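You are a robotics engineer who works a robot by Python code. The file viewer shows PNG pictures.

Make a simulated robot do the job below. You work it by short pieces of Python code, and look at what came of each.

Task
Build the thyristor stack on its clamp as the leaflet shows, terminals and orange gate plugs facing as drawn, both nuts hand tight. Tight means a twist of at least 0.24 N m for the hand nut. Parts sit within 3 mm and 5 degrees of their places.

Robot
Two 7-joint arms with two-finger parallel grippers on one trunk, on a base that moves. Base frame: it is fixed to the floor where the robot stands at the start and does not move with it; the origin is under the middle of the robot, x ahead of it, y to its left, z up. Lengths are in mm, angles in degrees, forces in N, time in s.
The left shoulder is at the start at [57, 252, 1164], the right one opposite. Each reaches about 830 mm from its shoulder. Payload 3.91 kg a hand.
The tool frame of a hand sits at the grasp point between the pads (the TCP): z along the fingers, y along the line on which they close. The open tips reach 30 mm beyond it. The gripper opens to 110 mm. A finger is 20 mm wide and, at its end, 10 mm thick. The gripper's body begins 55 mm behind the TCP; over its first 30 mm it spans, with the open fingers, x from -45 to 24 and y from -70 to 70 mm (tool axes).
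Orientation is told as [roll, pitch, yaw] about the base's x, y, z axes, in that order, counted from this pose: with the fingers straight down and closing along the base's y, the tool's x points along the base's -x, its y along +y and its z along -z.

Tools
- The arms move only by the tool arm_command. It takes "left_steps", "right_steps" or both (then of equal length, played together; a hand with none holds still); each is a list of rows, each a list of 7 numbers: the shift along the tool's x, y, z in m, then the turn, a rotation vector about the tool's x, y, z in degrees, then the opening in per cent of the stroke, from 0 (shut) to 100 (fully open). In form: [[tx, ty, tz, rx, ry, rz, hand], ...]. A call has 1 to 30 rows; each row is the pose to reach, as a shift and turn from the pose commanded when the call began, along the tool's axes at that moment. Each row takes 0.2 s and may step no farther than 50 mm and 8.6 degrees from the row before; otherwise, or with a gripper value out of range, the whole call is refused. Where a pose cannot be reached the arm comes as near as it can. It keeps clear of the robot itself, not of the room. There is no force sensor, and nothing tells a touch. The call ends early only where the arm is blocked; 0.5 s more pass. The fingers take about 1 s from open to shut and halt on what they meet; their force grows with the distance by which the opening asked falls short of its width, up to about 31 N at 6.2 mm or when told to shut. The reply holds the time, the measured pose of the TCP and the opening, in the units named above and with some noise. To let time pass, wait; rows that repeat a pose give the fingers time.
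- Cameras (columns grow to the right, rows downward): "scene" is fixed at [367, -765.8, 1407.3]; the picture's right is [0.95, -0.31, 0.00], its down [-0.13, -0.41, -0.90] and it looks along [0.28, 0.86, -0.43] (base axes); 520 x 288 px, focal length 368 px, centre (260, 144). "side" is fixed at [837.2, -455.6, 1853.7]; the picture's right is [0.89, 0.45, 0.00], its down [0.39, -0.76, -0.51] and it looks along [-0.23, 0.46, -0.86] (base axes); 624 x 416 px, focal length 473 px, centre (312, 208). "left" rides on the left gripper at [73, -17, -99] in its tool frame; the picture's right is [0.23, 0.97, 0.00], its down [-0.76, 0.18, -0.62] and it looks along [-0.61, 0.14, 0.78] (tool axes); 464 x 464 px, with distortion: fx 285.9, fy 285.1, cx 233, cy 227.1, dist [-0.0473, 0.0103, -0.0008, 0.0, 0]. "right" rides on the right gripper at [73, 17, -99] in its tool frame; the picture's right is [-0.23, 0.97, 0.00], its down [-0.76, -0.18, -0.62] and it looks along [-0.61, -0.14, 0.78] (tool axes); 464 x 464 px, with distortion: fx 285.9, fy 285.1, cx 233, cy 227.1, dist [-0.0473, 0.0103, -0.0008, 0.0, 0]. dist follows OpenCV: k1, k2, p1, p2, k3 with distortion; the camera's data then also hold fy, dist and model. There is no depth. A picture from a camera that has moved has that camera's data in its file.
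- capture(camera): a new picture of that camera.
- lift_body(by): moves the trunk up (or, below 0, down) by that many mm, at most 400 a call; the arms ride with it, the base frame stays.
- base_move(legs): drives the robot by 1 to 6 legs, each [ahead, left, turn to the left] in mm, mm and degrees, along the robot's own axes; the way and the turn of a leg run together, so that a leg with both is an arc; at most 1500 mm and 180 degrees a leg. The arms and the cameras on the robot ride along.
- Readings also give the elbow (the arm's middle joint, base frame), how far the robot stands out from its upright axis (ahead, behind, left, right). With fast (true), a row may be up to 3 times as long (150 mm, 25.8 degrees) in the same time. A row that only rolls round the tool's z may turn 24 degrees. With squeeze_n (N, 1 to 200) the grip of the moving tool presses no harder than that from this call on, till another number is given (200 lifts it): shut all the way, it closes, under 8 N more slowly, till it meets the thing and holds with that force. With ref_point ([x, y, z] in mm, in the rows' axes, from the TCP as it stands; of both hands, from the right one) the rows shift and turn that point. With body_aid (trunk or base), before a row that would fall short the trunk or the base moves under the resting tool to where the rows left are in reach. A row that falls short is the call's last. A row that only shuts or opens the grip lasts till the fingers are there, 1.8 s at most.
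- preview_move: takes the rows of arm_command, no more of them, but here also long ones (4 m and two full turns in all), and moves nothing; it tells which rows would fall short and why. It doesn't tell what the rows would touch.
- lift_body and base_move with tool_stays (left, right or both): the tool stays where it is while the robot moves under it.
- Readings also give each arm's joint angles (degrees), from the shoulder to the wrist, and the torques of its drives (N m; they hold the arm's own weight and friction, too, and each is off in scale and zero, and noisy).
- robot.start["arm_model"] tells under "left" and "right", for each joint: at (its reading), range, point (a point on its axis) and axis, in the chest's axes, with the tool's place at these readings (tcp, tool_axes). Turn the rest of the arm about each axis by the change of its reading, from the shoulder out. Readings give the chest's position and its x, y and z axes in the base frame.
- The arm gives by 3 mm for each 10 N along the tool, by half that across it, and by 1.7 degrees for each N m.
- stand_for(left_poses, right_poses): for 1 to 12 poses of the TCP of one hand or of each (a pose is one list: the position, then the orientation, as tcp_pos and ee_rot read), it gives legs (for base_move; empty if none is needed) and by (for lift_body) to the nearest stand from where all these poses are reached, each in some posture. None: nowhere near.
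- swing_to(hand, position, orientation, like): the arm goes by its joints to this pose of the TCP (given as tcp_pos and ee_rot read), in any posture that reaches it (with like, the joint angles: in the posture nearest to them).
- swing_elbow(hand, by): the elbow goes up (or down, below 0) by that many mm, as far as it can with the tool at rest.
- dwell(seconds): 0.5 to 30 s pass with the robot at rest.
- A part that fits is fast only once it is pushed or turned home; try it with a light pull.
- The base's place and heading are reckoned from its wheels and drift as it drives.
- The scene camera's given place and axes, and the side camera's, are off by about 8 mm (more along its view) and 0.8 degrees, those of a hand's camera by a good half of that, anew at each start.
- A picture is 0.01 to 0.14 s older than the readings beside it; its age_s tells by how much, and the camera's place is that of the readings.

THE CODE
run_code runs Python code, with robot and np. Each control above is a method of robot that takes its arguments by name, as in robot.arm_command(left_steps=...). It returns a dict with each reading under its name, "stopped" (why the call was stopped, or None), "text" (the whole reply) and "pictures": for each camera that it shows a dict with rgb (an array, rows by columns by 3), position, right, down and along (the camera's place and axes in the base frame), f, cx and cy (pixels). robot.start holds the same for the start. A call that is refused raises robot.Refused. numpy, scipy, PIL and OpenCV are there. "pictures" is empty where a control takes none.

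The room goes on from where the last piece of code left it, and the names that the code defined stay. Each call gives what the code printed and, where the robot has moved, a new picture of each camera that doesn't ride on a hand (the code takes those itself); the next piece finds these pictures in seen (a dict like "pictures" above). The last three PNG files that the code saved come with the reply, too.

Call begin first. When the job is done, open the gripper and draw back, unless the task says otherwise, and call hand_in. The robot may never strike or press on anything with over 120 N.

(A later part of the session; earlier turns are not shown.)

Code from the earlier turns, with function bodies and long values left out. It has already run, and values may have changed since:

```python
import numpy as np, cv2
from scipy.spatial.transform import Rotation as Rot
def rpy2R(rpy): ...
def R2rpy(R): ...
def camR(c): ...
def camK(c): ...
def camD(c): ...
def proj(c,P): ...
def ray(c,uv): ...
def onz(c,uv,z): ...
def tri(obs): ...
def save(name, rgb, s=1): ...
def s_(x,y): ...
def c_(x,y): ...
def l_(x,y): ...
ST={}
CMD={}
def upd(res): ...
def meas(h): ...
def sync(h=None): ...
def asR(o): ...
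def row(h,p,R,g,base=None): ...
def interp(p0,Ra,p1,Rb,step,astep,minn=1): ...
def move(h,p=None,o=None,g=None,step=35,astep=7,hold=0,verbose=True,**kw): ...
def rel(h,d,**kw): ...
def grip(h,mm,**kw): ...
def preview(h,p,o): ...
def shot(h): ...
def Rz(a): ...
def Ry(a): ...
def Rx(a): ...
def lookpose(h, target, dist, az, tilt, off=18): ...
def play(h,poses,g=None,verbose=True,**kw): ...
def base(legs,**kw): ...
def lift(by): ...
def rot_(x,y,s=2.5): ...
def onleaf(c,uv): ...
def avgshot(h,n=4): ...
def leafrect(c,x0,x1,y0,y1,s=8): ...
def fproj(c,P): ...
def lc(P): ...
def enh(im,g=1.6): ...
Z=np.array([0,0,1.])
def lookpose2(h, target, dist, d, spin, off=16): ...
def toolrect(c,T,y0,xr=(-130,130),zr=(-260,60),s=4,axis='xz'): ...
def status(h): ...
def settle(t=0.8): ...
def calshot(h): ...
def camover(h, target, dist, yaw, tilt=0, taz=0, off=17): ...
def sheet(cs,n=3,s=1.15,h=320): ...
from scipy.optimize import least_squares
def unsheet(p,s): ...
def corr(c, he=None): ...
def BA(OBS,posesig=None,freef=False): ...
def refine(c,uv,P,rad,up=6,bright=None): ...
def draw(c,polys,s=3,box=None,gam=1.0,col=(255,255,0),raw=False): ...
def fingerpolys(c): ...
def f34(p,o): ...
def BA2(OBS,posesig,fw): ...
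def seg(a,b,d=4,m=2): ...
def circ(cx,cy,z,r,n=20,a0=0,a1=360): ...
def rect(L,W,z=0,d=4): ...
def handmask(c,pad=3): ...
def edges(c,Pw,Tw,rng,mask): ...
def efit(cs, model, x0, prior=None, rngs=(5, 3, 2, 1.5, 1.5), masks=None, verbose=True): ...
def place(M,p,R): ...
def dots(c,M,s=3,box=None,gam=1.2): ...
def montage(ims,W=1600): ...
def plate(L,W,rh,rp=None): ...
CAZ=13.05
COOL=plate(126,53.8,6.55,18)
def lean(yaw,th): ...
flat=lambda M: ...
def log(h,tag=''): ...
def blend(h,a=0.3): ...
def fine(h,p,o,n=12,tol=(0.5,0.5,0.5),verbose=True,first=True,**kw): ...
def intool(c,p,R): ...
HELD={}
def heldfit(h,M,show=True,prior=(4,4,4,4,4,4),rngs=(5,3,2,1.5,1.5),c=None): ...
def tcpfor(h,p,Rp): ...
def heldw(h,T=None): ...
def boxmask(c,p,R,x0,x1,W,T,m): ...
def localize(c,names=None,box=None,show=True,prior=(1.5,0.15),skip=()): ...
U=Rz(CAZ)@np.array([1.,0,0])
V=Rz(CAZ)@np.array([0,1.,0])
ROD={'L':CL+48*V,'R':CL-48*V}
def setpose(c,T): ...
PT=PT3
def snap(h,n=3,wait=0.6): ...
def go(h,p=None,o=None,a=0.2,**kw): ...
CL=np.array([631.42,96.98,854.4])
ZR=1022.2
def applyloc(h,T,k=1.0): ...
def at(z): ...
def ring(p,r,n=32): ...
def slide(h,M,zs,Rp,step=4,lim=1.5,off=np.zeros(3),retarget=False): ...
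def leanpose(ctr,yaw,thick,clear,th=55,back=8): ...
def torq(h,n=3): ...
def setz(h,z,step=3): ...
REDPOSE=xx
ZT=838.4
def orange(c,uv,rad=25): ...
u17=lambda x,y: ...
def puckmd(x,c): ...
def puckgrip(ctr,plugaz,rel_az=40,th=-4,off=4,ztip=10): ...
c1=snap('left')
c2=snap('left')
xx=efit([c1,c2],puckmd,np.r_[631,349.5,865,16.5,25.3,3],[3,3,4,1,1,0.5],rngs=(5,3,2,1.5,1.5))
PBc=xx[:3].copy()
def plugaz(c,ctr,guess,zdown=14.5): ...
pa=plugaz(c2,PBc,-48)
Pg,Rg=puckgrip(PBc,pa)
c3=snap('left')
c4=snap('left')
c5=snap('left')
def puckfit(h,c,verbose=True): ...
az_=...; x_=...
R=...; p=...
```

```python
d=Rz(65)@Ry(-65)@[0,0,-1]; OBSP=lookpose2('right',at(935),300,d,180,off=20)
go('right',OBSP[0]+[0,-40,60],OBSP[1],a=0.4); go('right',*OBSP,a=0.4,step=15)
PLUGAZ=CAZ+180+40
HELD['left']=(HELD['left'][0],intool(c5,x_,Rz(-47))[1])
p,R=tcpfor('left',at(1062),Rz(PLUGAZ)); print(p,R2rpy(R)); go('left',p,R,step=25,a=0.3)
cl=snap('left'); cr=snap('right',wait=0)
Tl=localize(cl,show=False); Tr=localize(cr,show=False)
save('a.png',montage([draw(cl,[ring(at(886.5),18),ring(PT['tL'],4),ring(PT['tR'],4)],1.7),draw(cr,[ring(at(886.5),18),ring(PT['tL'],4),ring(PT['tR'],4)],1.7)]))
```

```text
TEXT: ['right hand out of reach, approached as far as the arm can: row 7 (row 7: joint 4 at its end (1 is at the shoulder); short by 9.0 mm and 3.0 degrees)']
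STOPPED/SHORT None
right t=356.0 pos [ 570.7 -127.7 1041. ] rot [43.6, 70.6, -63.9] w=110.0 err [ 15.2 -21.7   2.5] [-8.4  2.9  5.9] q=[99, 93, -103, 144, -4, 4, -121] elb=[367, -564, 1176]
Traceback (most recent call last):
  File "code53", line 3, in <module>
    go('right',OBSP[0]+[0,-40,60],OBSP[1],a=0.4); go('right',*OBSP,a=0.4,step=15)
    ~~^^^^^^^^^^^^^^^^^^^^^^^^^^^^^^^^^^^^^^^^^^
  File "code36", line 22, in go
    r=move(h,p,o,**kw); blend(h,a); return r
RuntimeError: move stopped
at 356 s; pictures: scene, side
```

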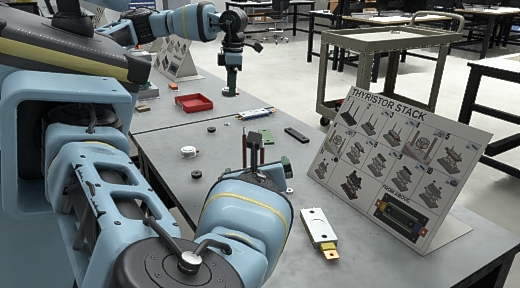

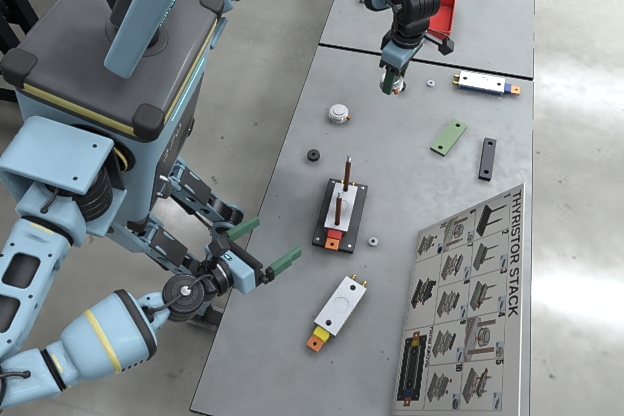

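```python
OBSP=lookpose2('right',at(935),285,Rz(70)@Ry(-65)@[0,0,-1],180,off=20); print(OBSP[0]); r_=preview('right',*OBSP)
if 'every row' in r_['text']:
    go('right',*OBSP,a=0.6,step=15); go('right',*OBSP,a=0.4)
    PLUGAZ=CAZ+180+40
    HELD['left']=(HELD['left'][0],intool(c5,x_,Rz(-47))[1])
    p,R=tcpfor('left',at(1062),Rz(PLUGAZ)); print(p,R2rpy(R)); go('left',p,R,step=25,a=0.3)
    cl=snap('left'); cr=snap('right',wait=0)
    Tl=localize(cl,show=False); Tr=localize(cr,show=False)
    save('a.png',montage([draw(cl,[ring(at(886.5),18),ring(PT['tL'],4),ring(PT['tR'],4)],1.7),draw(cr,[ring(at(886.5),18),ring(PT['tL'],4),ring(PT['tR'],4)],1.7)]))
```

```text
[574.69 -59.24 972.15]
right hand would fall short: row 1, 2 (row 1: joint 4 at its end (1 is at the shoulder); short by 42.0 mm and 4.0 degrees; another posture of the arm reaches the last pose; with body_aid the robot looks for a place from which the rows are in reach)
at 356 s; pictures: scene, side
```

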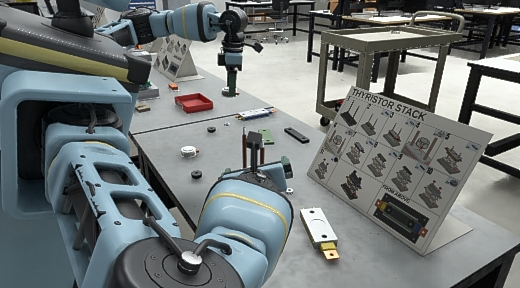

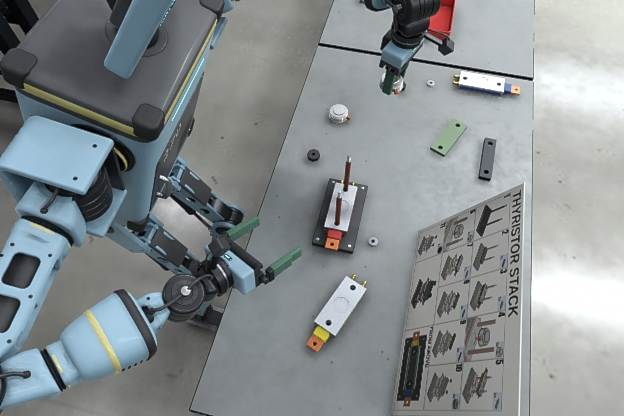

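```python
go('right',[640,-200,1060],lean(-77,35),a=0.6,step=20,astep=5); go('right',[650,-150,1080],[0,0,-30],a=0.5)
for az,tilt,spin,dist in[(65,66,45,280),(60,66,30,270),(70,66,45,280)]:
    d=Rz(az)@Ry(-tilt)@[0,0,-1]; p,R=lookpose2('right',at(935),dist,d,spin,off=18); print(az,tilt,spin,p,R2rpy(R)); preview('right',p,R)
```

```text
right t=358.7 pos [ 639.9 -200.1 1059.1] rot [-0.3, 35.2, -77.2] w=110.0 err [-0.1 -0.1 -0.9] [ 0.1  0.3 -0. ] q=[90, 77, -60, 116, -63, 78, -52] elb=[456, -525, 1159]
right t=361.0 pos [ 652.2 -149.2 1080.5] rot [-0.3, 0.0, -30.0] w=110.0 err [2.2 0.8 0.5] [-0.3  0.2 -0. ] q=[109, 53, -72, 116, -84, 106, -73] elb=[556, -430, 1184]
65 66 45 [ 599.57  -39.2  1027.53] [ 41.42 -38.56  25.89]
every row is in reach
60 66 30 [ 586.39  -21.5  1029.35] [ 25.53 -45.6   37.72]
every row is in reach
70 66 45 [ 611.56  -41.46 1027.53] [ 41.42 -38.56  30.89]
every row is in reach
at 361 s; pictures: scene, side
```

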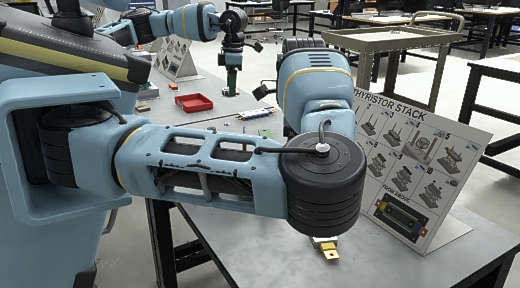

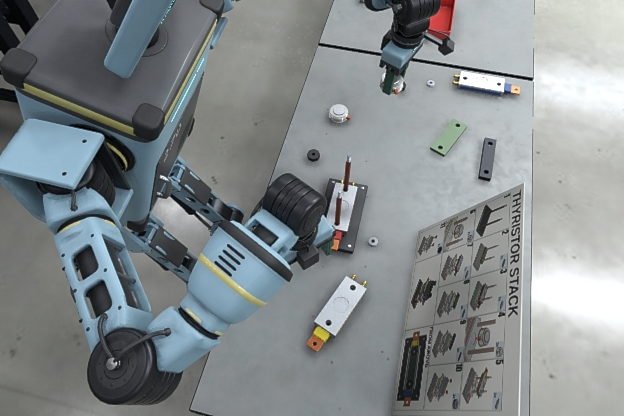

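```python
OBSP=lookpose2('right',at(935),300,Rz(65)@Ry(-66)@[0,0,-1],45,off=18); r_=preview('right',*OBSP)
if 'every row' in r_['text']:
    go('right',OBSP[0]+[0,0,40],OBSP[1],a=0.4,step=20); go('right',*OBSP,a=0.4,step=15)
    PLUGAZ=CAZ+180+40
    HELD['left']=(HELD['left'][0],intool(c5,x_,Rz(-47))[1])
    p,R=tcpfor('left',at(1062),Rz(PLUGAZ)); print(p,R2rpy(R)); go('left',p,R,step=25,a=0.3)
    cl=snap('left'); cr=snap('right',wait=0)
    Tl=localize(cl,show=False); Tr=localize(cr,show=False)
    save('a.png',montage([draw(cl,[ring(at(886.5),18),ring(PT['tL'],4),ring(PT['tR'],4)],1.7),draw(cr,[ring(at(886.5),18),ring(PT['tL'],4),ring(PT['tR'],4)],1.7)]))
```

```text
every row is in reach
right t=364.1 pos [ 591.3  -57.2 1076.2] rot [41.6, -39.0, 25.6] w=110.0 err [-0.6 -1.4  0.5] [ 0.3 -0.3 -0.2] q=[86, 70, -62, 138, -92, 44, -142] elb=[481, -499, 1138]
right t=365.1 pos [ 592.2  -56.4 1035. ] rot [41.3, -38.5, 25.8] w=110.0 err [ 0.3 -0.6 -0.7] [-0.1  0.  -0.2] q=[81, 70, -65, 137, -98, 41, -143] elb=[479, -504, 1128]
[ 631.05   91.42 1074.95] [ 0.  -4.  92.6]
left t=368.0 pos [ 627.1   90.3 1073.1] rot [0.0, -4.1, 92.5] w=50.3 err [-3.9 -1.1 -1.8] [ 0.1  0.  -0.1] q=[123, 8, -91, 88, -80, 95, -21] elb=[477, 350, 1249]
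loc [ 1.37 -0.6   0.87 -0.2  -0.02  0.22] {'sFL': 4.8, 'sBL': 2.6, 'tL': 5.8, 'tR': 0.0, 'w1': 0.1}
 rod tips seen shifted by [ 0.94 -1.23  0.41] [ 1.3  -1.15  0.74]
loc [-1.12  0.44  2.08 -0.17  0.13  0.07] {'sFL': 0.1, 'sFR': 0.3, 'sBL': 4.9, 'sBR': 0.3, 'tL': 3.9, 'tR': 1.4, 'w1': 0.3, 'h1': 0.2}
 rod tips seen shifted by [-1.53  0.47  0.94] [-1.42  0.5   1.17]
at 369 s; pictures: scene, side, a.png
```

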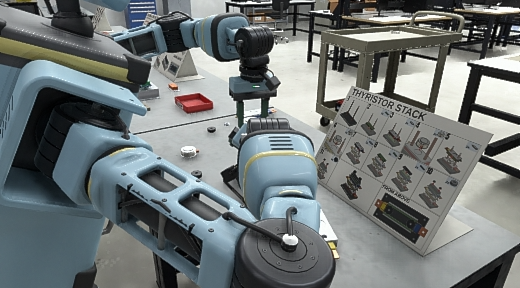

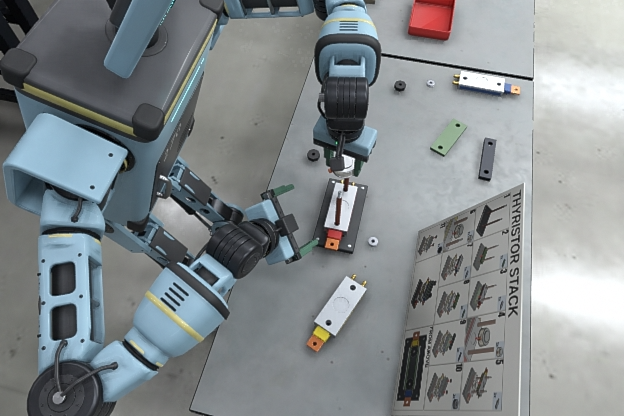

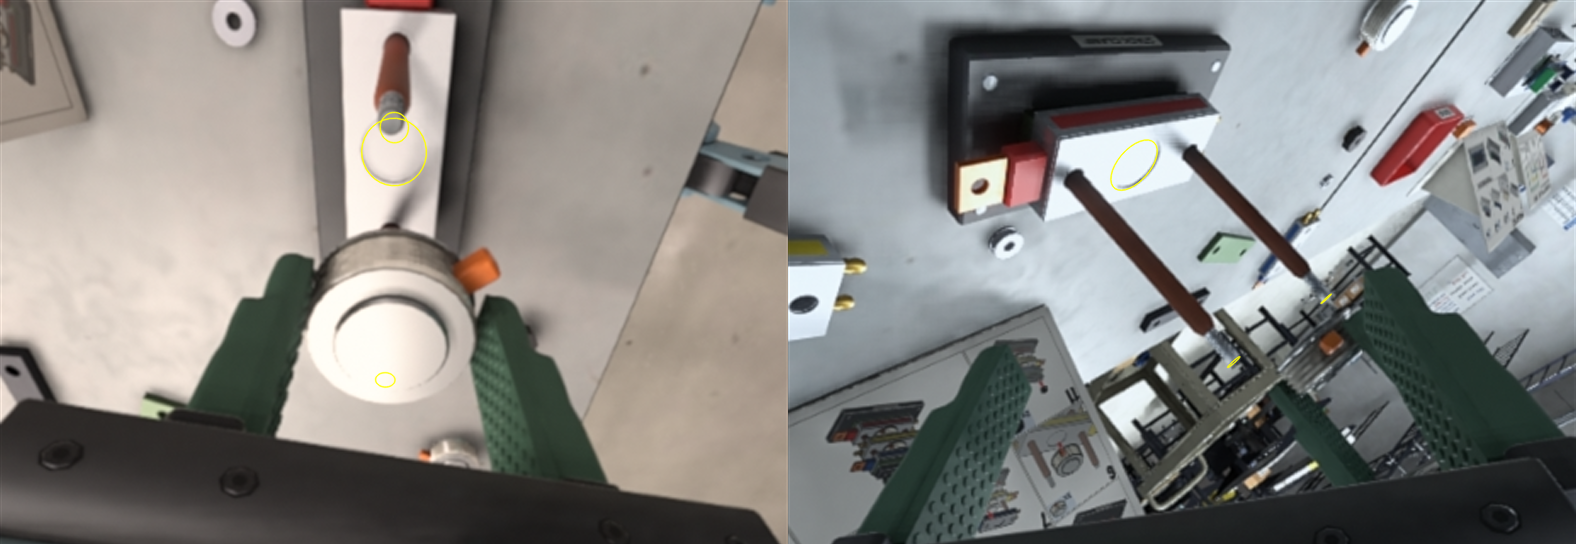

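```python
def cylmask(c,m,p0,p1,r,pad=2):
    uv=fproj(corr(c),np.vstack([ring(p0,r,16),ring(p1,r,16)])); mm=np.zeros_like(m)
    cv2.fillConvexPoly(mm,cv2.convexHull(np.round(np.clip(uv,-2000,2000)).astype(np.int32)),1); return m|cv2.dilate(mm,np.ones((2*pad+1,2*pad+1),np.uint8))
def rodmask(c,m,z0):
    for k in 'LR':
        zt=min(ZR,c['position'][2]-15); m=cylmask(c,m,np.r_[ROD[k][:2],z0+3],np.r_[ROD[k][:2],zt],6)
    return m
ROD={'L':CL+48*V,'R':CL-48*V}
def othermask(c,m,h):
    q,Q=CMD[h]; w=ST[h+'_grip_width']/2
    for sg in(1,-1):
        P=q+np.array([[a,sg*(w+b),z] for a in(-11,11) for b in(-1,16) for z in(31,-55)])@Q.T
        mm=np.zeros_like(m); cv2.fillConvexPoly(mm,cv2.convexHull(np.round(fproj(corr(c),P)).astype(np.int32)),1); m=m|cv2.dilate(mm,np.ones((5,5),np.uint8))
    return m
def locmodel(c,M,m,prior=(1.5,0.15),rngs=(4,2.5,1.5,1.5)):
    o=corr(c)['position']
    def tf(x,P): return (P-o)@Rot.from_rotvec(x[3:],degrees=True).as_matrix().T+o+x[:3]
    md=lambda x,c:np.c_[tf(x,M[:,:3]),M[:,3:]]
    x=efit([c],md,np.zeros(6),[prior[0]]*3+[prior[1]]*3,rngs,masks=[m]); T=lambda P:tf(x,np.atleast_2d(P))
    print(' centre seen shifted by',T(M[:,:3].mean(0))[0]-M[:,:3].mean(0)); return T
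REDM=place(COOL,np.r_[REDPOSE[:2],886.5],Rz(REDPOSE[3])); REC=np.r_[REDPOSE[:2],886.5]
def stackloc(c,M,z,held=None):
    m=rodmask(c,handmask(c),z)
    if held:
        p,_=heldw(held,CMD[held]); m=cylmask(c,m,p,p-[0,0,28],28,3); 
        if held!=c['cam']: m=othermask(c,m,held)
    return locmodel(c,M,m)
Tl=stackloc(cl,REDM,886.5,'left'); applyloc('left',Tl); Tr=stackloc(cr,REDM,886.5); applyloc('right',Tr)
def puckto(z,step=6,ctr=None):
    ctr=REC if ctr is None else ctr
    p,R=tcpfor('left',np.r_[ctr[:2],z],Rz(PLUGAZ)); move('left',p,R,step=step)
puckto(1055); puckto(968,step=12)
cl=snap('left'); cr=snap('right',wait=0)
def puckpolys(p,az):
    return [ring(p,16.5),ring(p-[0,0,2.5],25),ring(p-[0,0,24],27),ring(p-[0,0,27],16.5),np.array([[r,0,-12] for r in(25,36)])@Rz(az).T+p]
pp=heldw('left',CMD['left'])[0]
save('a.png',draw(cl,puckpolys(pp,PLUGAZ)+[ring(REC,18)],3,(80,40,400,320))); save('b.png',draw(cr,puckpolys(pp,PLUGAZ)+[ring(REC,18)],5,(120,40,380,300),1.3)[::-1,::-1])
```

```text
fit [ 0.92 -1.58  3.98 -0.04 -0.02 -0.09] n [83] med 0.11
 centre seen shifted by [ 1.16 -1.75  3.91]
fit [-0.85  0.04  0.08  0.22  0.09  0.05] n [102] med 0.08
 centre seen shifted by [-1.32  0.79  0.87]
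left t=369.0 pos [ 631.3   90.1 1070.8] rot [-0.1, -4.0, 92.5] w=50.3 err [ 0.8 -1.1  2.9] [ 0.  -0.1 -0.1] q=[123, 8, -91, 88, -81, 95, -22] elb=[478, 347, 1248]
left t=371.1 pos [632.5  89.6 984.4] rot [-0.1, -4.0, 92.5] w=50.3 err [ 2.  -1.6  3.5] [ 0.  -0.1 -0.1] q=[115, 8, -96, 89, -88, 88, -20] elb=[482, 345, 1203]
at 372 s; pictures: scene, side, a.png, b.png
```

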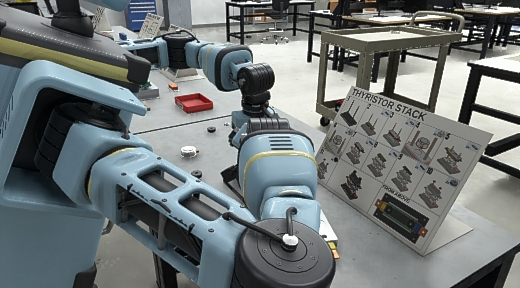

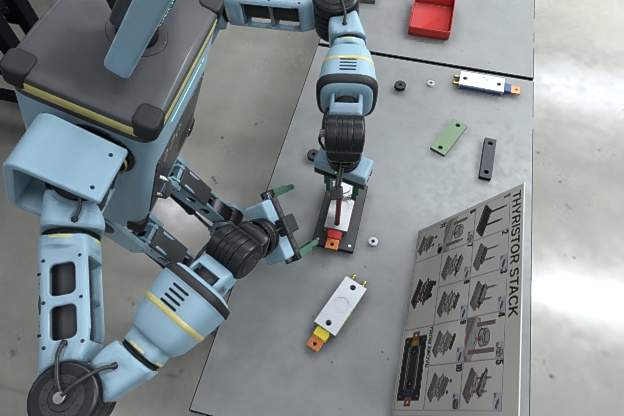

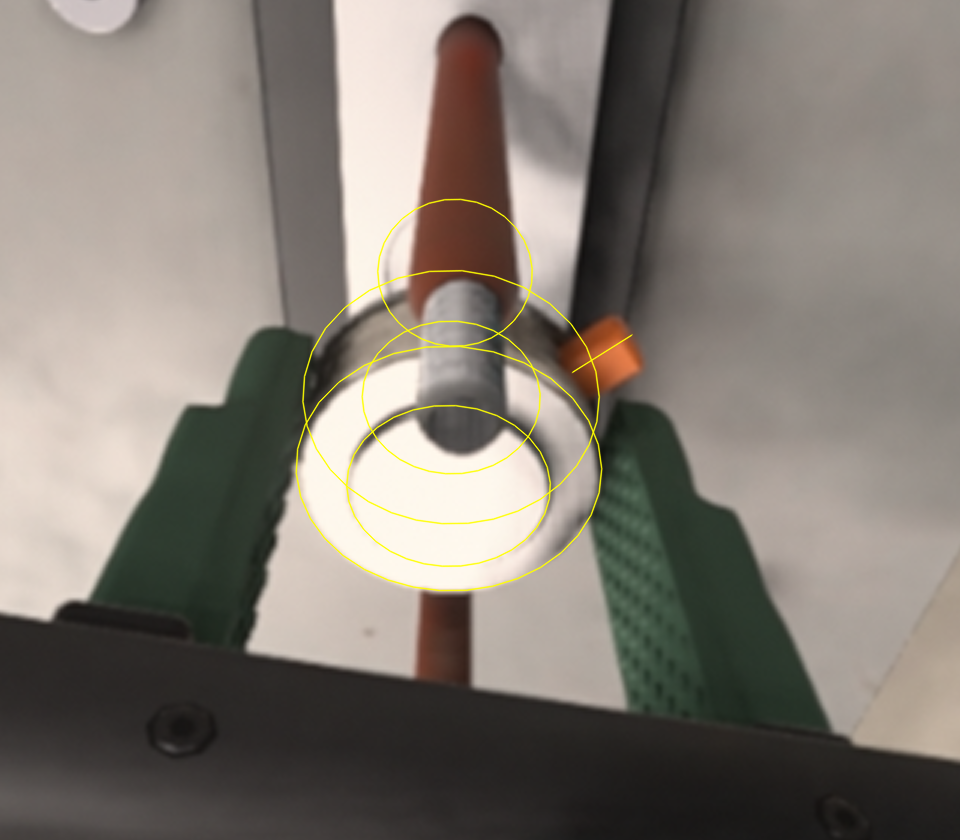

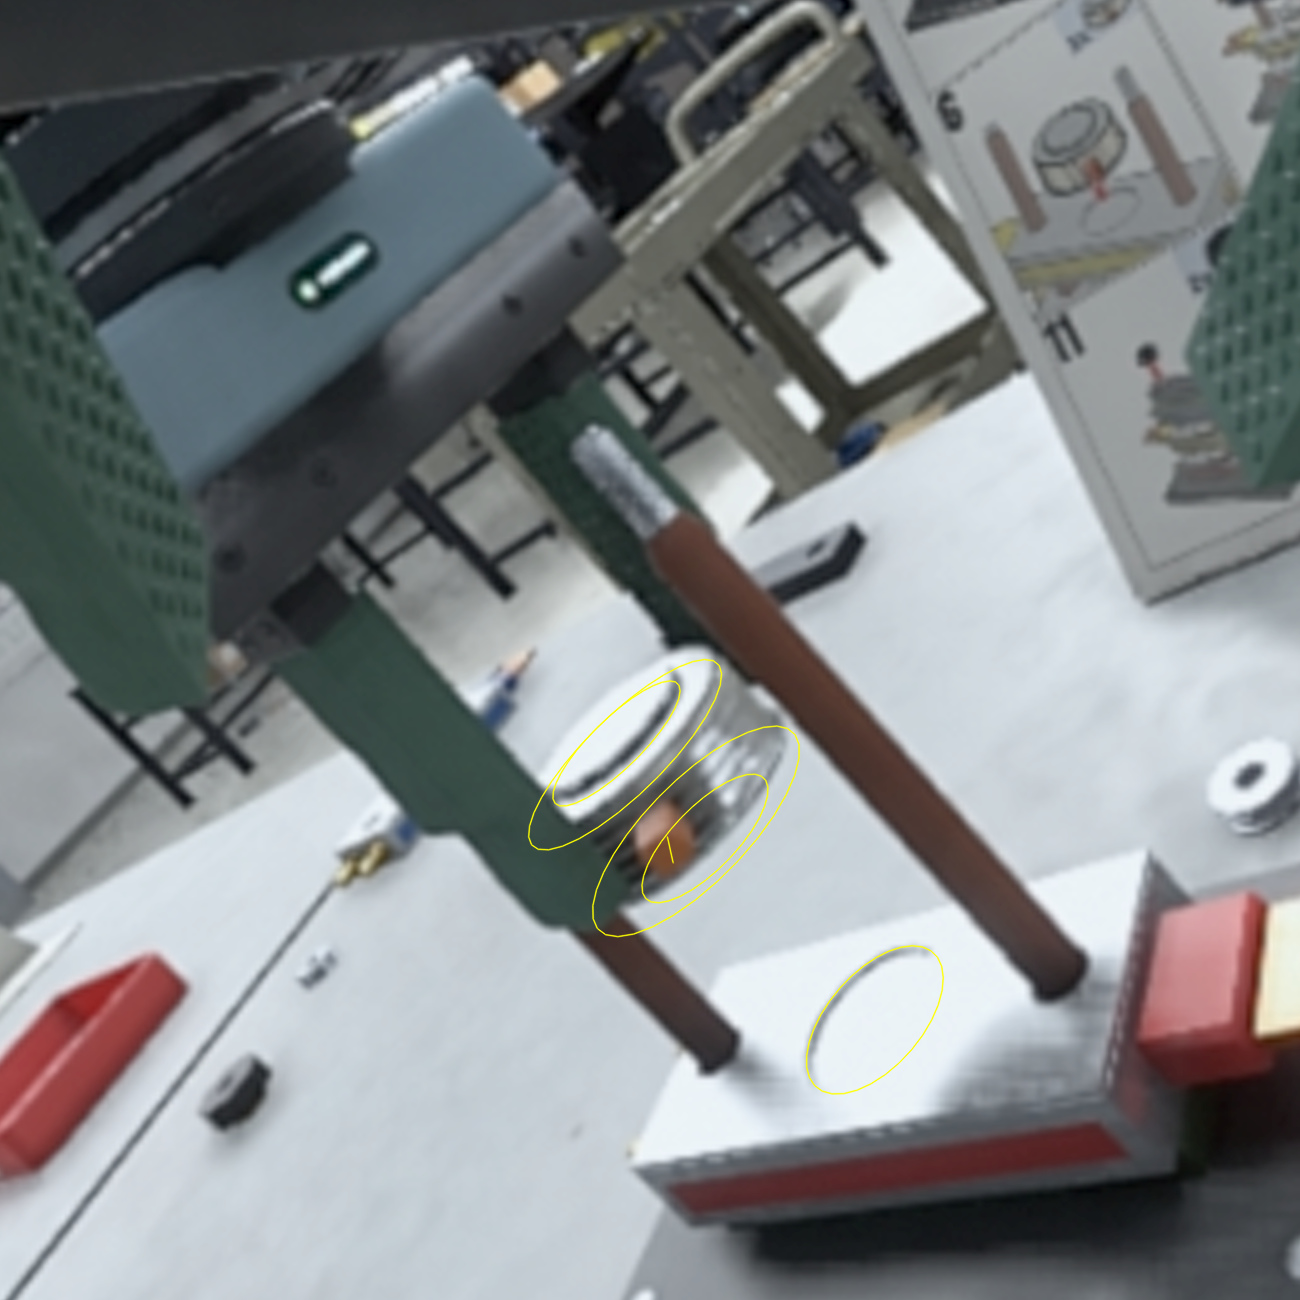

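```python
def upright(c,P,half=(60,60),s=8,gam=1.0,polys=(),col=(255,255,0),grid=False):
    # virtual level camera at c's place: picture on the vertical plane through P, facing the camera
    cc=corr(c); d=np.array(P,float)-cc['position']; d/=np.linalg.norm(d); r=np.cross(d,Z); r/=np.linalg.norm(r); u=np.cross(r,d)
    X,Y=np.meshgrid(np.arange(-half[0],half[0],1/s),np.arange(half[1],-half[1],-1/s))
    uv=fproj(cc,P+X.reshape(-1,1)*r+Y.reshape(-1,1)*u).astype(np.float32).reshape(X.shape+(2,))
    im=cv2.remap(c['rgb'],uv[...,0],uv[...,1],cv2.INTER_LANCZOS4); im=(255*(im/255.)**(1/gam)).astype(np.uint8)
    D=(np.array(P)-cc['position'])@d
    for Q in polys:
        Q=np.atleast_2d(Q)-cc['position']; k=D/(Q@d); q=np.c_[((Q@r)*k+half[0])*s,(half[1]-(Q@u)*k)*s]
        if len(q)==1: cv2.drawMarker(im,tuple(np.round(q[0]).astype(int)),col,cv2.MARKER_CROSS,10,1)
        else: cv2.polylines(im,[np.round(q*16).astype(np.int32)],False,col,1,cv2.LINE_AA,4)
    return im
Tr=stackloc(cr,REDM,886.5,'left'); applyloc('right',Tr); setpose(cr,CMD['right'])
pm=heldw('left')[0]; print('by readings',pm)
save('a.png',np.hstack([upright(cr,pm-[0,0,12],(40,35),10),upright(cr,pm-[0,0,12],(40,35),10,polys=puckpolys(pm,PLUGAZ))]))
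```

```text
fit [0.22 0.03 0.03 0.01 0.04 0.03] n [103] med 0.08
 centre seen shifted by [-0.02  0.12  0.  ]
by readings [632.6   95.06 971.56]
at 372 s; pictures: a.png
```

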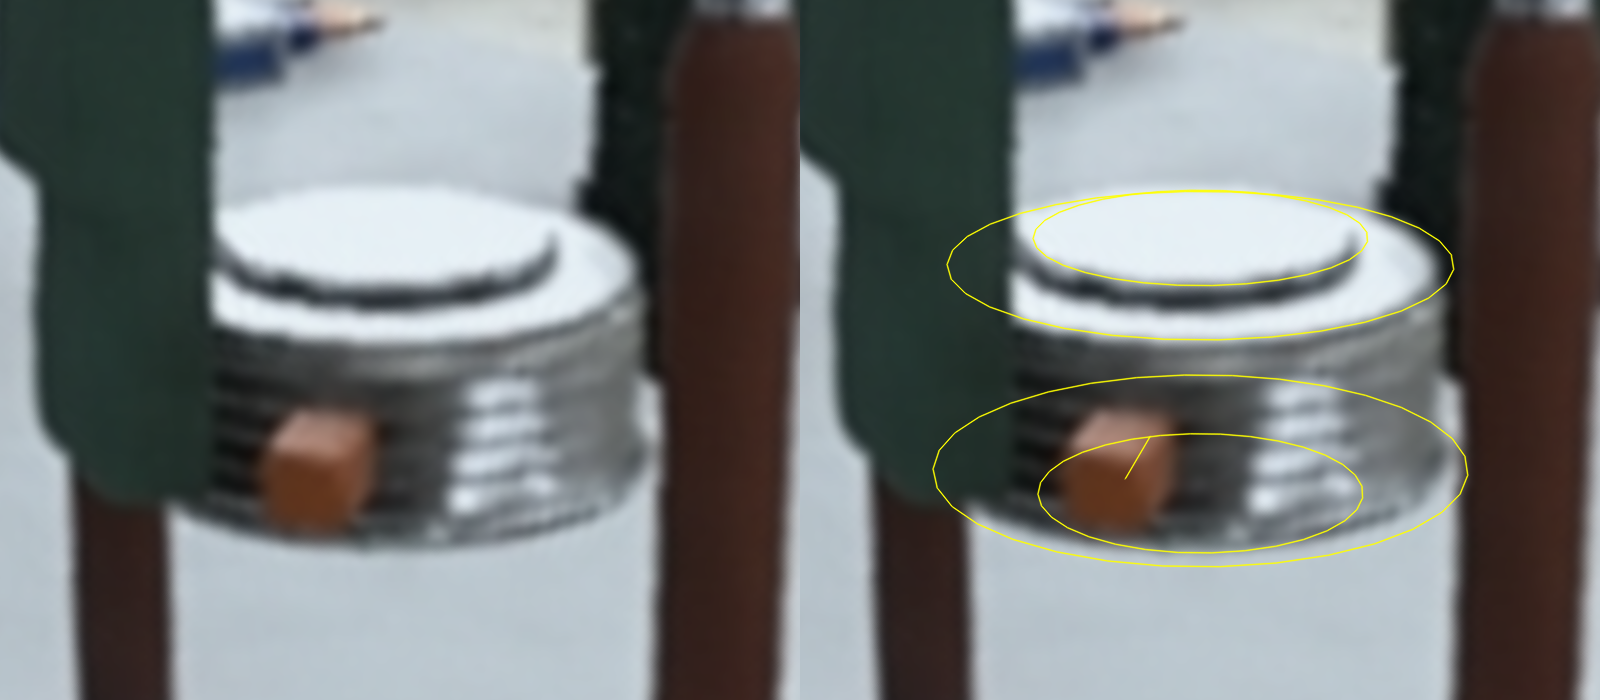

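```python
p,R=CMD['left']; CMD['left']=(p+np.array([0.4,-0.6,3.6]),R)
def puckpolys(p,az):
    return [ring(p,16.5),ring(p-[0,0,2.5],24.6),ring(p-[0,0,22.7],26.3),np.array([[r,0,-12] for r in(25,36)])@Rz(az).T+p]
for z in(950,935,922):
    puckto(z,step=4); print(torq('left',2))
cl=snap('left'); cr=snap('right',wait=0); Tr=stackloc(cr,REDM,886.5,'left'); applyloc('right',Tr); setpose(cr,CMD['right'])
pp=heldw('left',CMD['left'])[0]
save('a.png',np.hstack([upright(cr,pp-[0,0,18],(40,35),10),upright(cr,pp-[0,0,18],(40,35),10,polys=puckpolys(pp,PLUGAZ)+[ring(REC,18)])]))
save('b.png',montage([upright(cr,pp+[0,0,50],(90,100),4,1.4),draw(cl,puckpolys(pp,PLUGAZ)+[place(rect(126,54),REC,Rz(REDPOSE[3]))[:,:3]],2.6,(80,20,400,320))]))
```

```text
left t=373.1 pos [631.4  89.5 963.1] rot [-0.1, -4.0, 92.6] w=50.3 err [ 0.9 -1.7  0.2] [ 0.  -0.1 -0. ] q=[113, 8, -98, 89, -90, 86, -20] elb=[484, 344, 1191]
[27.53 -0.48  7.32  0.06 -0.15  0.1   0.06]
left t=375.2 pos [632.2  90.1 947.8] rot [-0.1, -4.0, 92.5] w=50.3 err [ 1.7 -1.1 -0.1] [ 0.  -0.1 -0.1] q=[112, 8, -98, 88, -91, 86, -20] elb=[484, 348, 1185]
[26.93 -0.45  7.36  0.23 -0.15  0.07  0.12]
left t=377.3 pos [631.5  90.4 935.2] rot [-0.1, -4.0, 92.5] w=50.3 err [ 1.  -0.8  0.3] [ 0.  -0.1 -0.1] q=[111, 7, -100, 88, -91, 84, -20] elb=[486, 343, 1178]
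[27.2  -0.31  7.45  0.21 -0.16  0.14  0.1 ]
fit [ 0.08 -0.02 -0.02  0.    0.    0.03] n [53] med 0.09
 centre seen shifted by [-0.05  0.05 -0.01]
at 379 s; pictures: scene, side, a.png, b.png
```

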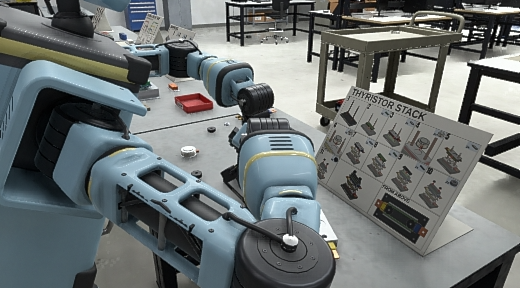

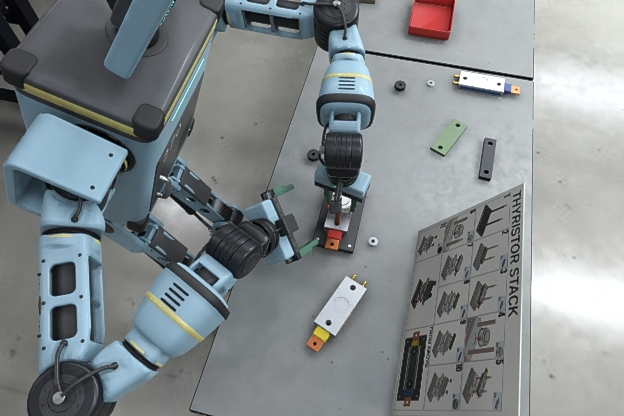

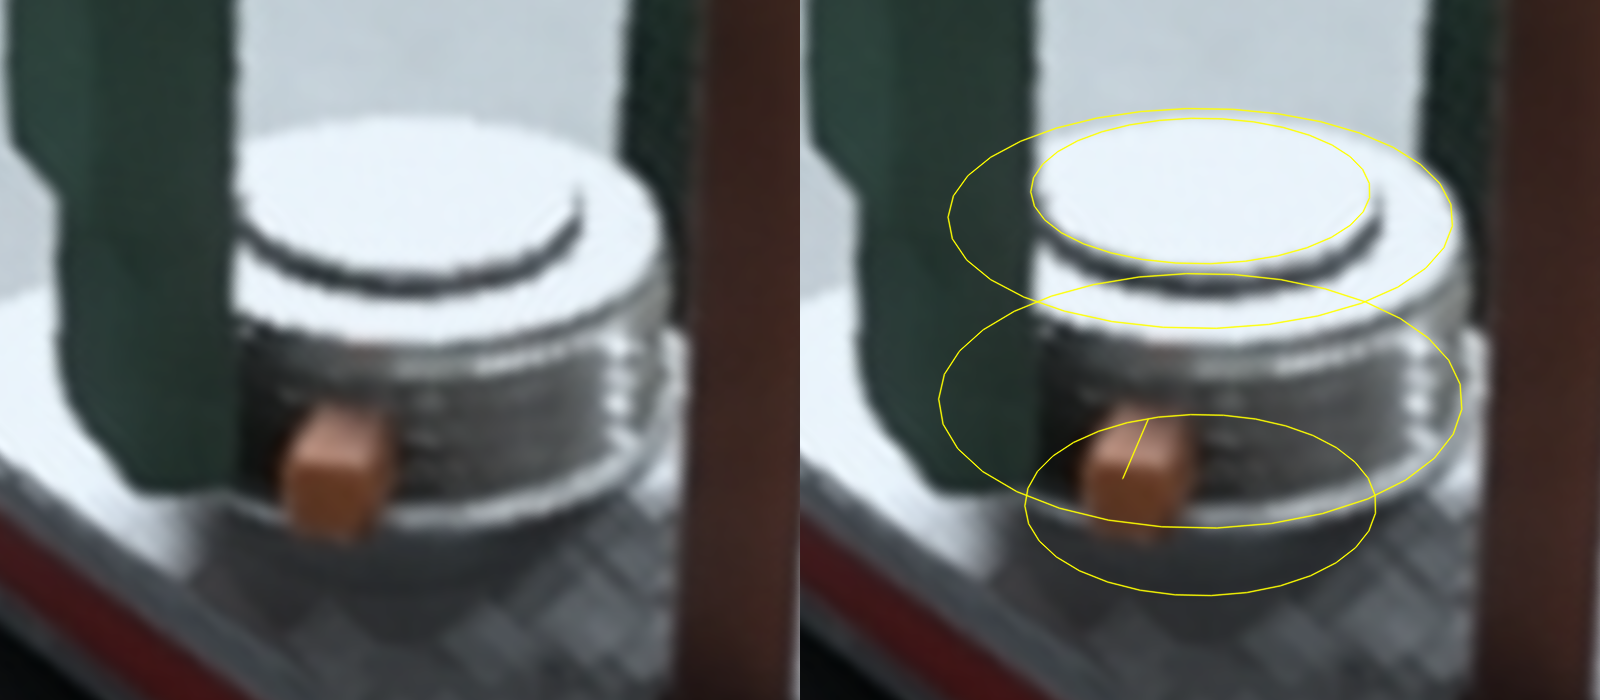

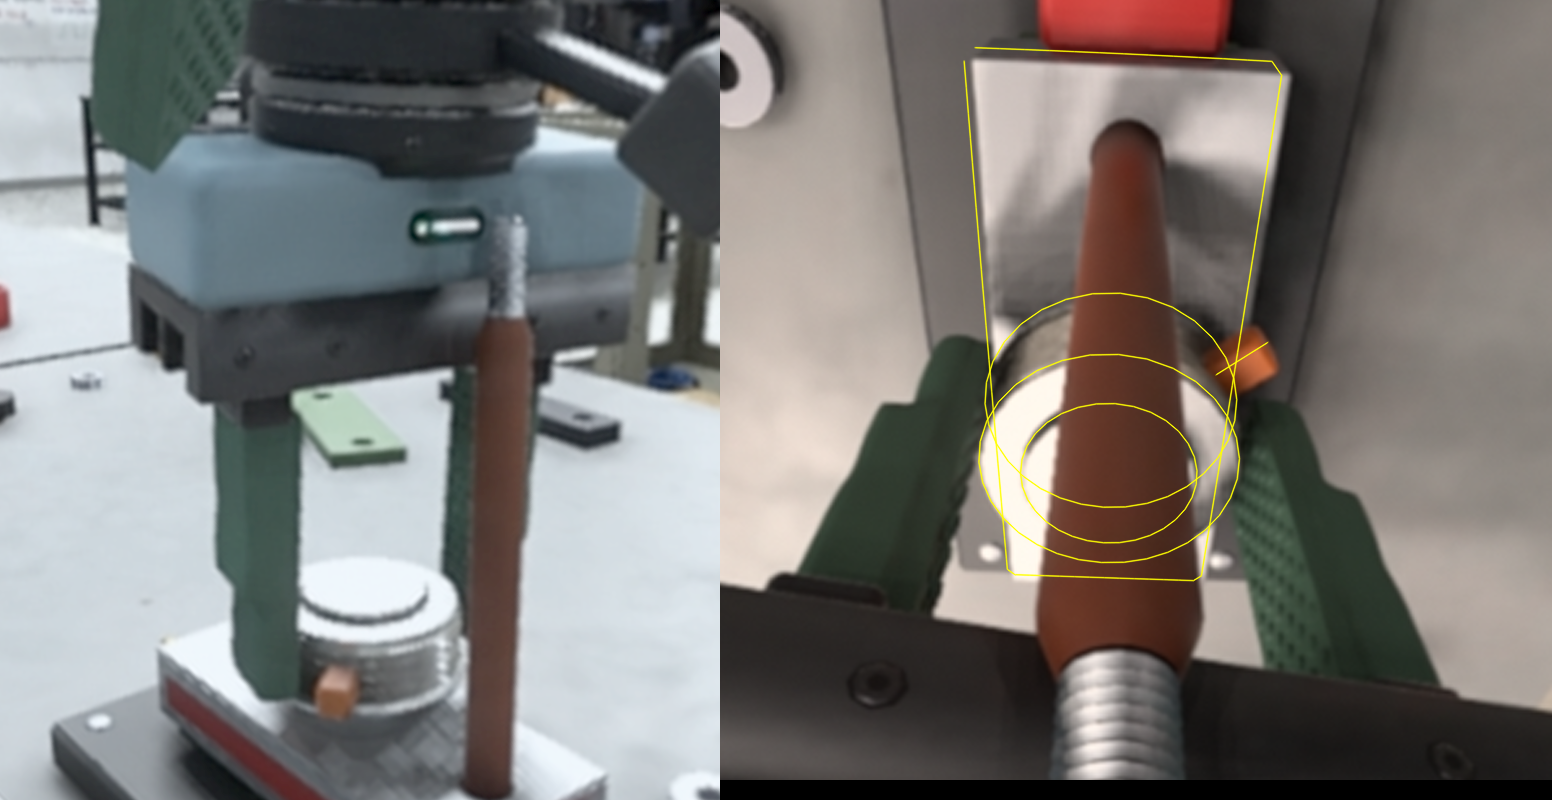

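```python
def jointfit(cl,cr,M,z):
    pp=heldw('left',cl['tcp'])[0]
    ml=cylmask(cl,rodmask(cl,handmask(cl),z),pp,pp-[0,0,28],28,3)
    mr=othermask(cr,rodmask(cr,handmask(cr),z),'left')
    v=pp[:2]-cr['position'][:2]; a=np.degrees(np.arctan2(v[1],v[0]))
    def md(x,c):
        if c is cl: return np.c_[M[:,:3]-x[:3],M[:,3:]]
        p=pp+x[:3]
        return np.vstack([circ(p[0],p[1],p[2],16.6,24,a+95,a+265),circ(p[0],p[1],p[2]-2.7,24.8,50)])
    # the other hand's far finger lies behind the puck: only mask the near one
    mr=rodmask(cr,handmask(cr),z); q,Q=cl['tcp']; w=cl['w']/2
    sg=1 if (cr['position']-q)@Q[:,1]>0 else -1
    P=q+np.array([[a_,sg*(w+b),z_] for a_ in(-11,11) for b in(-1,16) for z_ in(31,-55)])@Q.T
    cv2.fillConvexPoly(mr,cv2.convexHull(np.round(fproj(corr(cr),P)).astype(np.int32)),1)
    x=efit([cl,cr],md,np.zeros(3),[3,3,3],rngs=(4,2.5,1.5,1.5),masks=[ml,mr]); print('hand is off by U,V,Z',x@U,x@V,x[2])
    save('a.png',montage([dots(cl,md(x,cl),2.6,(80,20,400,320)),dots(cr,md(x,cr),6)])); return x
cl=snap('left',wait=0); dx=jointfit(cl,cr,REDM,886.5)
p,R=CMD['left']; CMD['left']=(p+dx,R)
puckto(916,step=2)
cl=snap('left'); cr=snap('right',wait=0); dx=jointfit(cl,cr,REDM,886.5)
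```

```text
fit [ 1.41  0.22 -1.34] n [35, 53] med 0.12
hand is off by U,V,Z 1.42145284929752 -0.10074866889098777 -1.3412329003638574
left t=379.8 pos [630.4  89.6 930.4] rot [-0.1, -4.0, 92.6] w=50.3 err [-0.1 -1.6  1.5] [ 0.  -0.1 -0. ] q=[111, 8, -100, 88, -92, 83, -20] elb=[485, 344, 1174]
fit [ 0.27 -0.5   0.4 ] n [41, 49] med 0.14
hand is off by U,V,Z 0.15448177426017068 -0.5488179845088044 0.40499652391341495
at 380 s; pictures: scene, side, a.png
```

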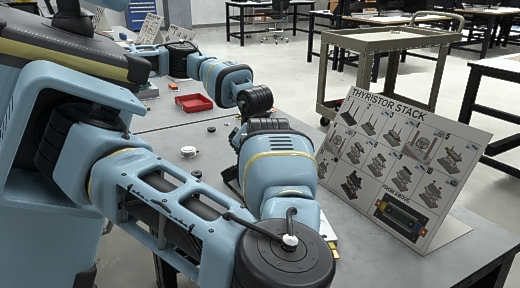

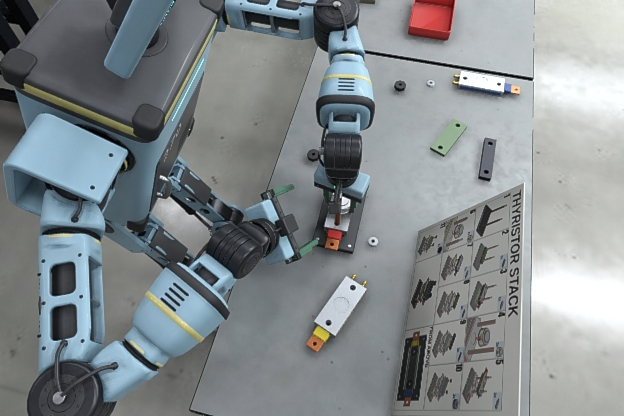

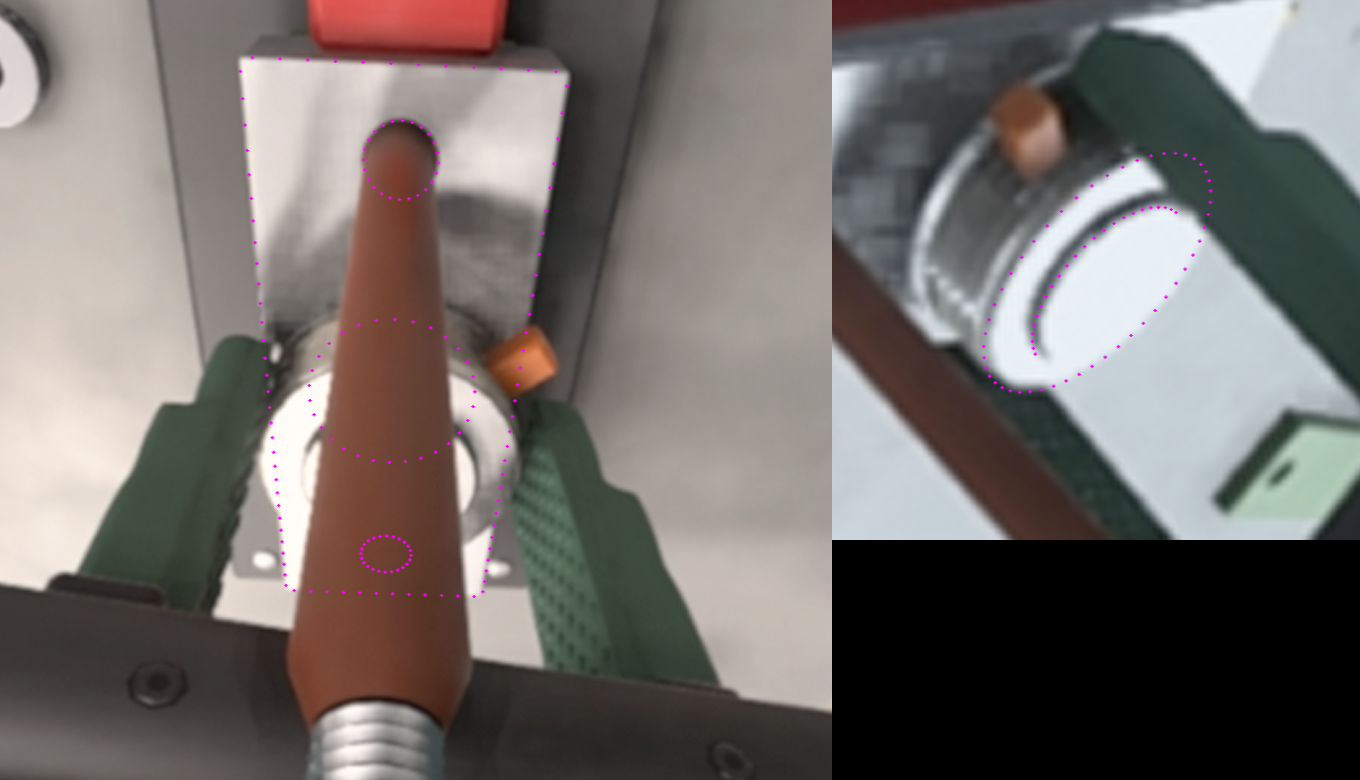

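```python
p,R=CMD['left']; CMD['left']=(p+dx,R)
for z in(914,912.5,911,909.8):
    puckto(z,step=1.5); t=torq('left',2); cl=snap('left',wait=0); cr=snap('right',wait=0); dx=jointfit(cl,cr,REDM,886.5); print(z,'top at',z+dx[2],t)
```

```text
left t=381.2 pos [630.   89.4 928.5] rot [-0.1, -4.0, 92.5] w=50.3 err [-0.5 -1.8  1.6] [ 0.  -0.1 -0.1] q=[111, 7, -101, 88, -92, 83, -20] elb=[484, 341, 1176]
fit [ 0.43 -0.46  0.76] n [44, 48] med 0.14
hand is off by U,V,Z 0.31846369912041755 -0.543139515387324 0.7591440574273628
914 top at 914.7591440574273 [26.89 -0.95  7.38  0.34 -0.15  0.08  0.09]
left t=382.6 pos [631.2  91.1 927.7] rot [-0.1, -4.0, 92.6] w=50.3 err [ 0.7 -0.1  2.3] [ 0.  -0.1 -0. ] q=[111, 7, -101, 88, -92, 83, -20] elb=[484, 341, 1176]
fit [ 0.52 -0.43  1.47] n [48, 41] med 0.16
hand is off by U,V,Z 0.41258428451721496 -0.5359033400561464 1.4688044955178183
912.5 top at 913.9688044955178 [26.78 -1.33  7.17  0.53 -0.11  0.03  0.05]
left t=384.2 pos [630.5  92.9 925.3] rot [-0.1, -4.0, 92.6] w=50.3 err [-0.   1.7  1.4] [ 0.  -0.1 -0. ] q=[111, 7, -101, 88, -92, 83, -20] elb=[485, 343, 1175]
fit [ 0.13 -0.48  0.92] n [43, 42] med 0.16
hand is off by U,V,Z 0.021276354068951932 -0.4932903205707317 0.9173733825208218
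911 top at 911.9173733825209 [26.4  -0.95  6.83  0.77 -0.14  0.11  0.07]
left t=385.4 pos [630.6  92.7 925.1] rot [-0.1, -4.0, 92.5] w=50.3 err [0.1 1.5 2.4] [ 0.  -0.1 -0.1] q=[111, 7, -101, 88, -92, 83, -20] elb=[489, 342, 1175]
fit [ 0.22 -0.77  1.9 ] n [45, 48] med 0.22
hand is off by U,V,Z 0.037802376134367266 -0.7972668048678131 1.9038616196917848
909.8 top at 911.7038616196918 [25.91 -0.56  6.54  0.7  -0.15  0.22  0.05]
at 386 s; pictures: scene, side, a.png
```

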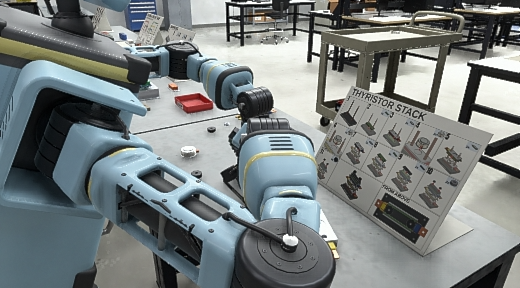

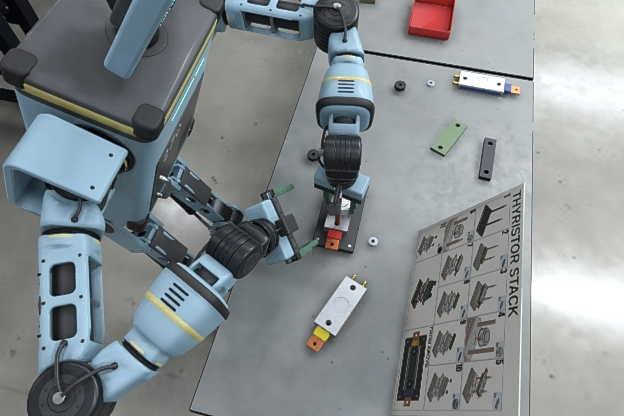

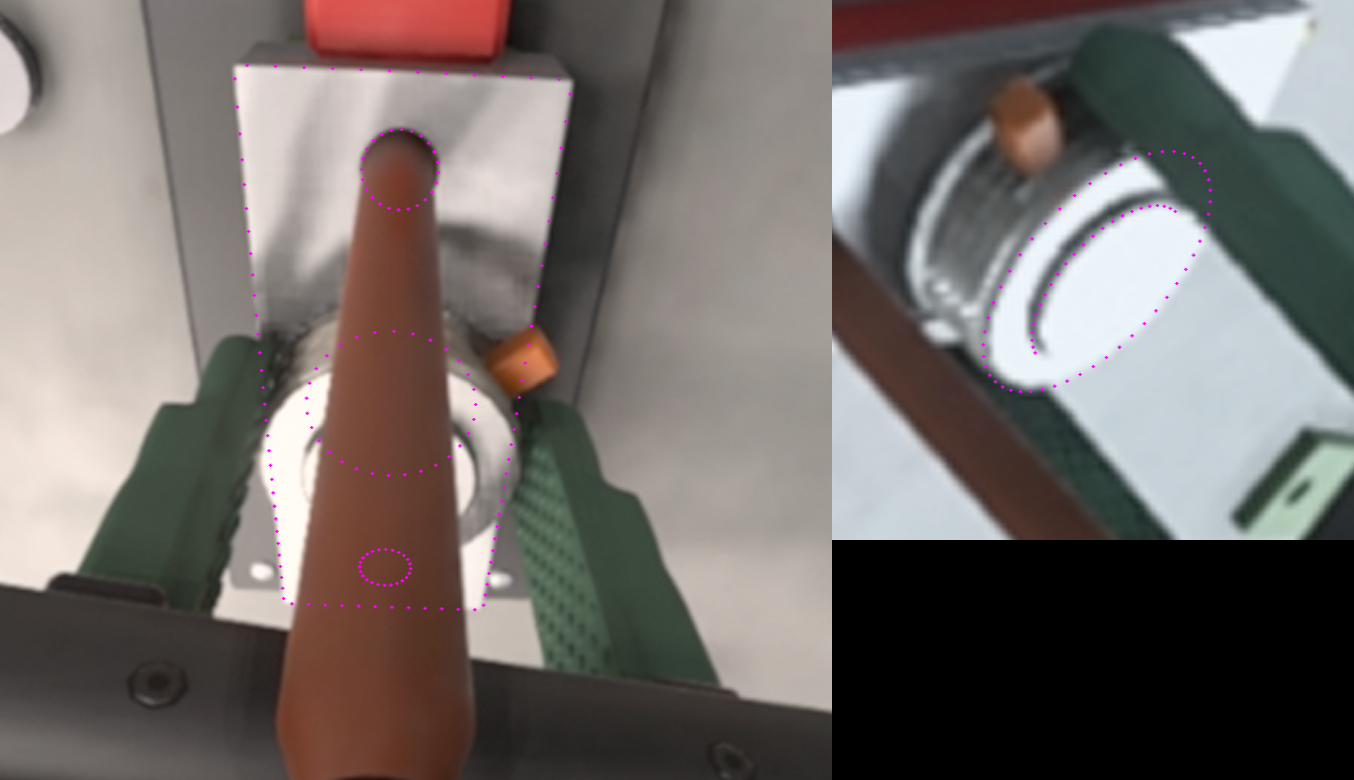

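```python
p0,R=CMD['left']; pc=p0+0.6*V
for a in(0,90,180,270):
    dd=2.0*(np.cos(np.radians(a))*U+np.sin(np.radians(a))*V)
    move('left',pc+dd,R,step=1.0,verbose=False); cl=snap('left'); cr=snap('right',wait=0); dx=jointfit(cl,cr,REDM,886.5)
    pp=heldw('left',CMD['left'])[0]+dx-REC; print('  ->',a,'puck at U,V,Z',round(pp@U,2),round(pp@V,2),round(pp[2],2))
move('left',pc,R,step=1.0,verbose=False); cl=snap('left'); cr=snap('right',wait=0); dx=jointfit(cl,cr,REDM,886.5)
pp=heldw('left',CMD['left'])[0]+dx-REC; print('  -> puck at U,V,Z',round(pp@U,2),round(pp@V,2),round(pp[2],2))
```

```text
fit [-0.51 -1.58  1.3 ] n [37, 43] med 0.22
hand is off by U,V,Z -0.8536331895866646 -1.4231651736528663 1.302993697540549
  -> 0 puck at U,V,Z 1.15 -0.82 24.6
fit [ 0.67 -0.42  0.98] n [36, 57] med 0.16
hand is off by U,V,Z 0.5557573447356636 -0.5607037876335177 0.9798612957592493
  -> 90 puck at U,V,Z 0.56 2.04 24.28
fit [ 1.82 -1.02  1.35] n [45, 40] med 0.22
hand is off by U,V,Z 1.546787854868239 -1.40777452317559 1.354437832523199
  -> 180 puck at U,V,Z -0.45 -0.81 24.65
fit [ 0.05 -0.46  1.26] n [44, 40] med 0.21
hand is off by U,V,Z -0.05144701597236276 -0.4619113760110878 1.2579137081310905
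  -> 270 puck at U,V,Z -0.05 -1.86 24.56
fit [ 0.08 -1.45  1.46] n [42, 44] med 0.24
hand is off by U,V,Z -0.25014793161656773 -1.430246012984139 1.4623779509186177
  -> puck at U,V,Z -0.25 -0.83 24.76
at 393 s; pictures: scene, side, a.png
```

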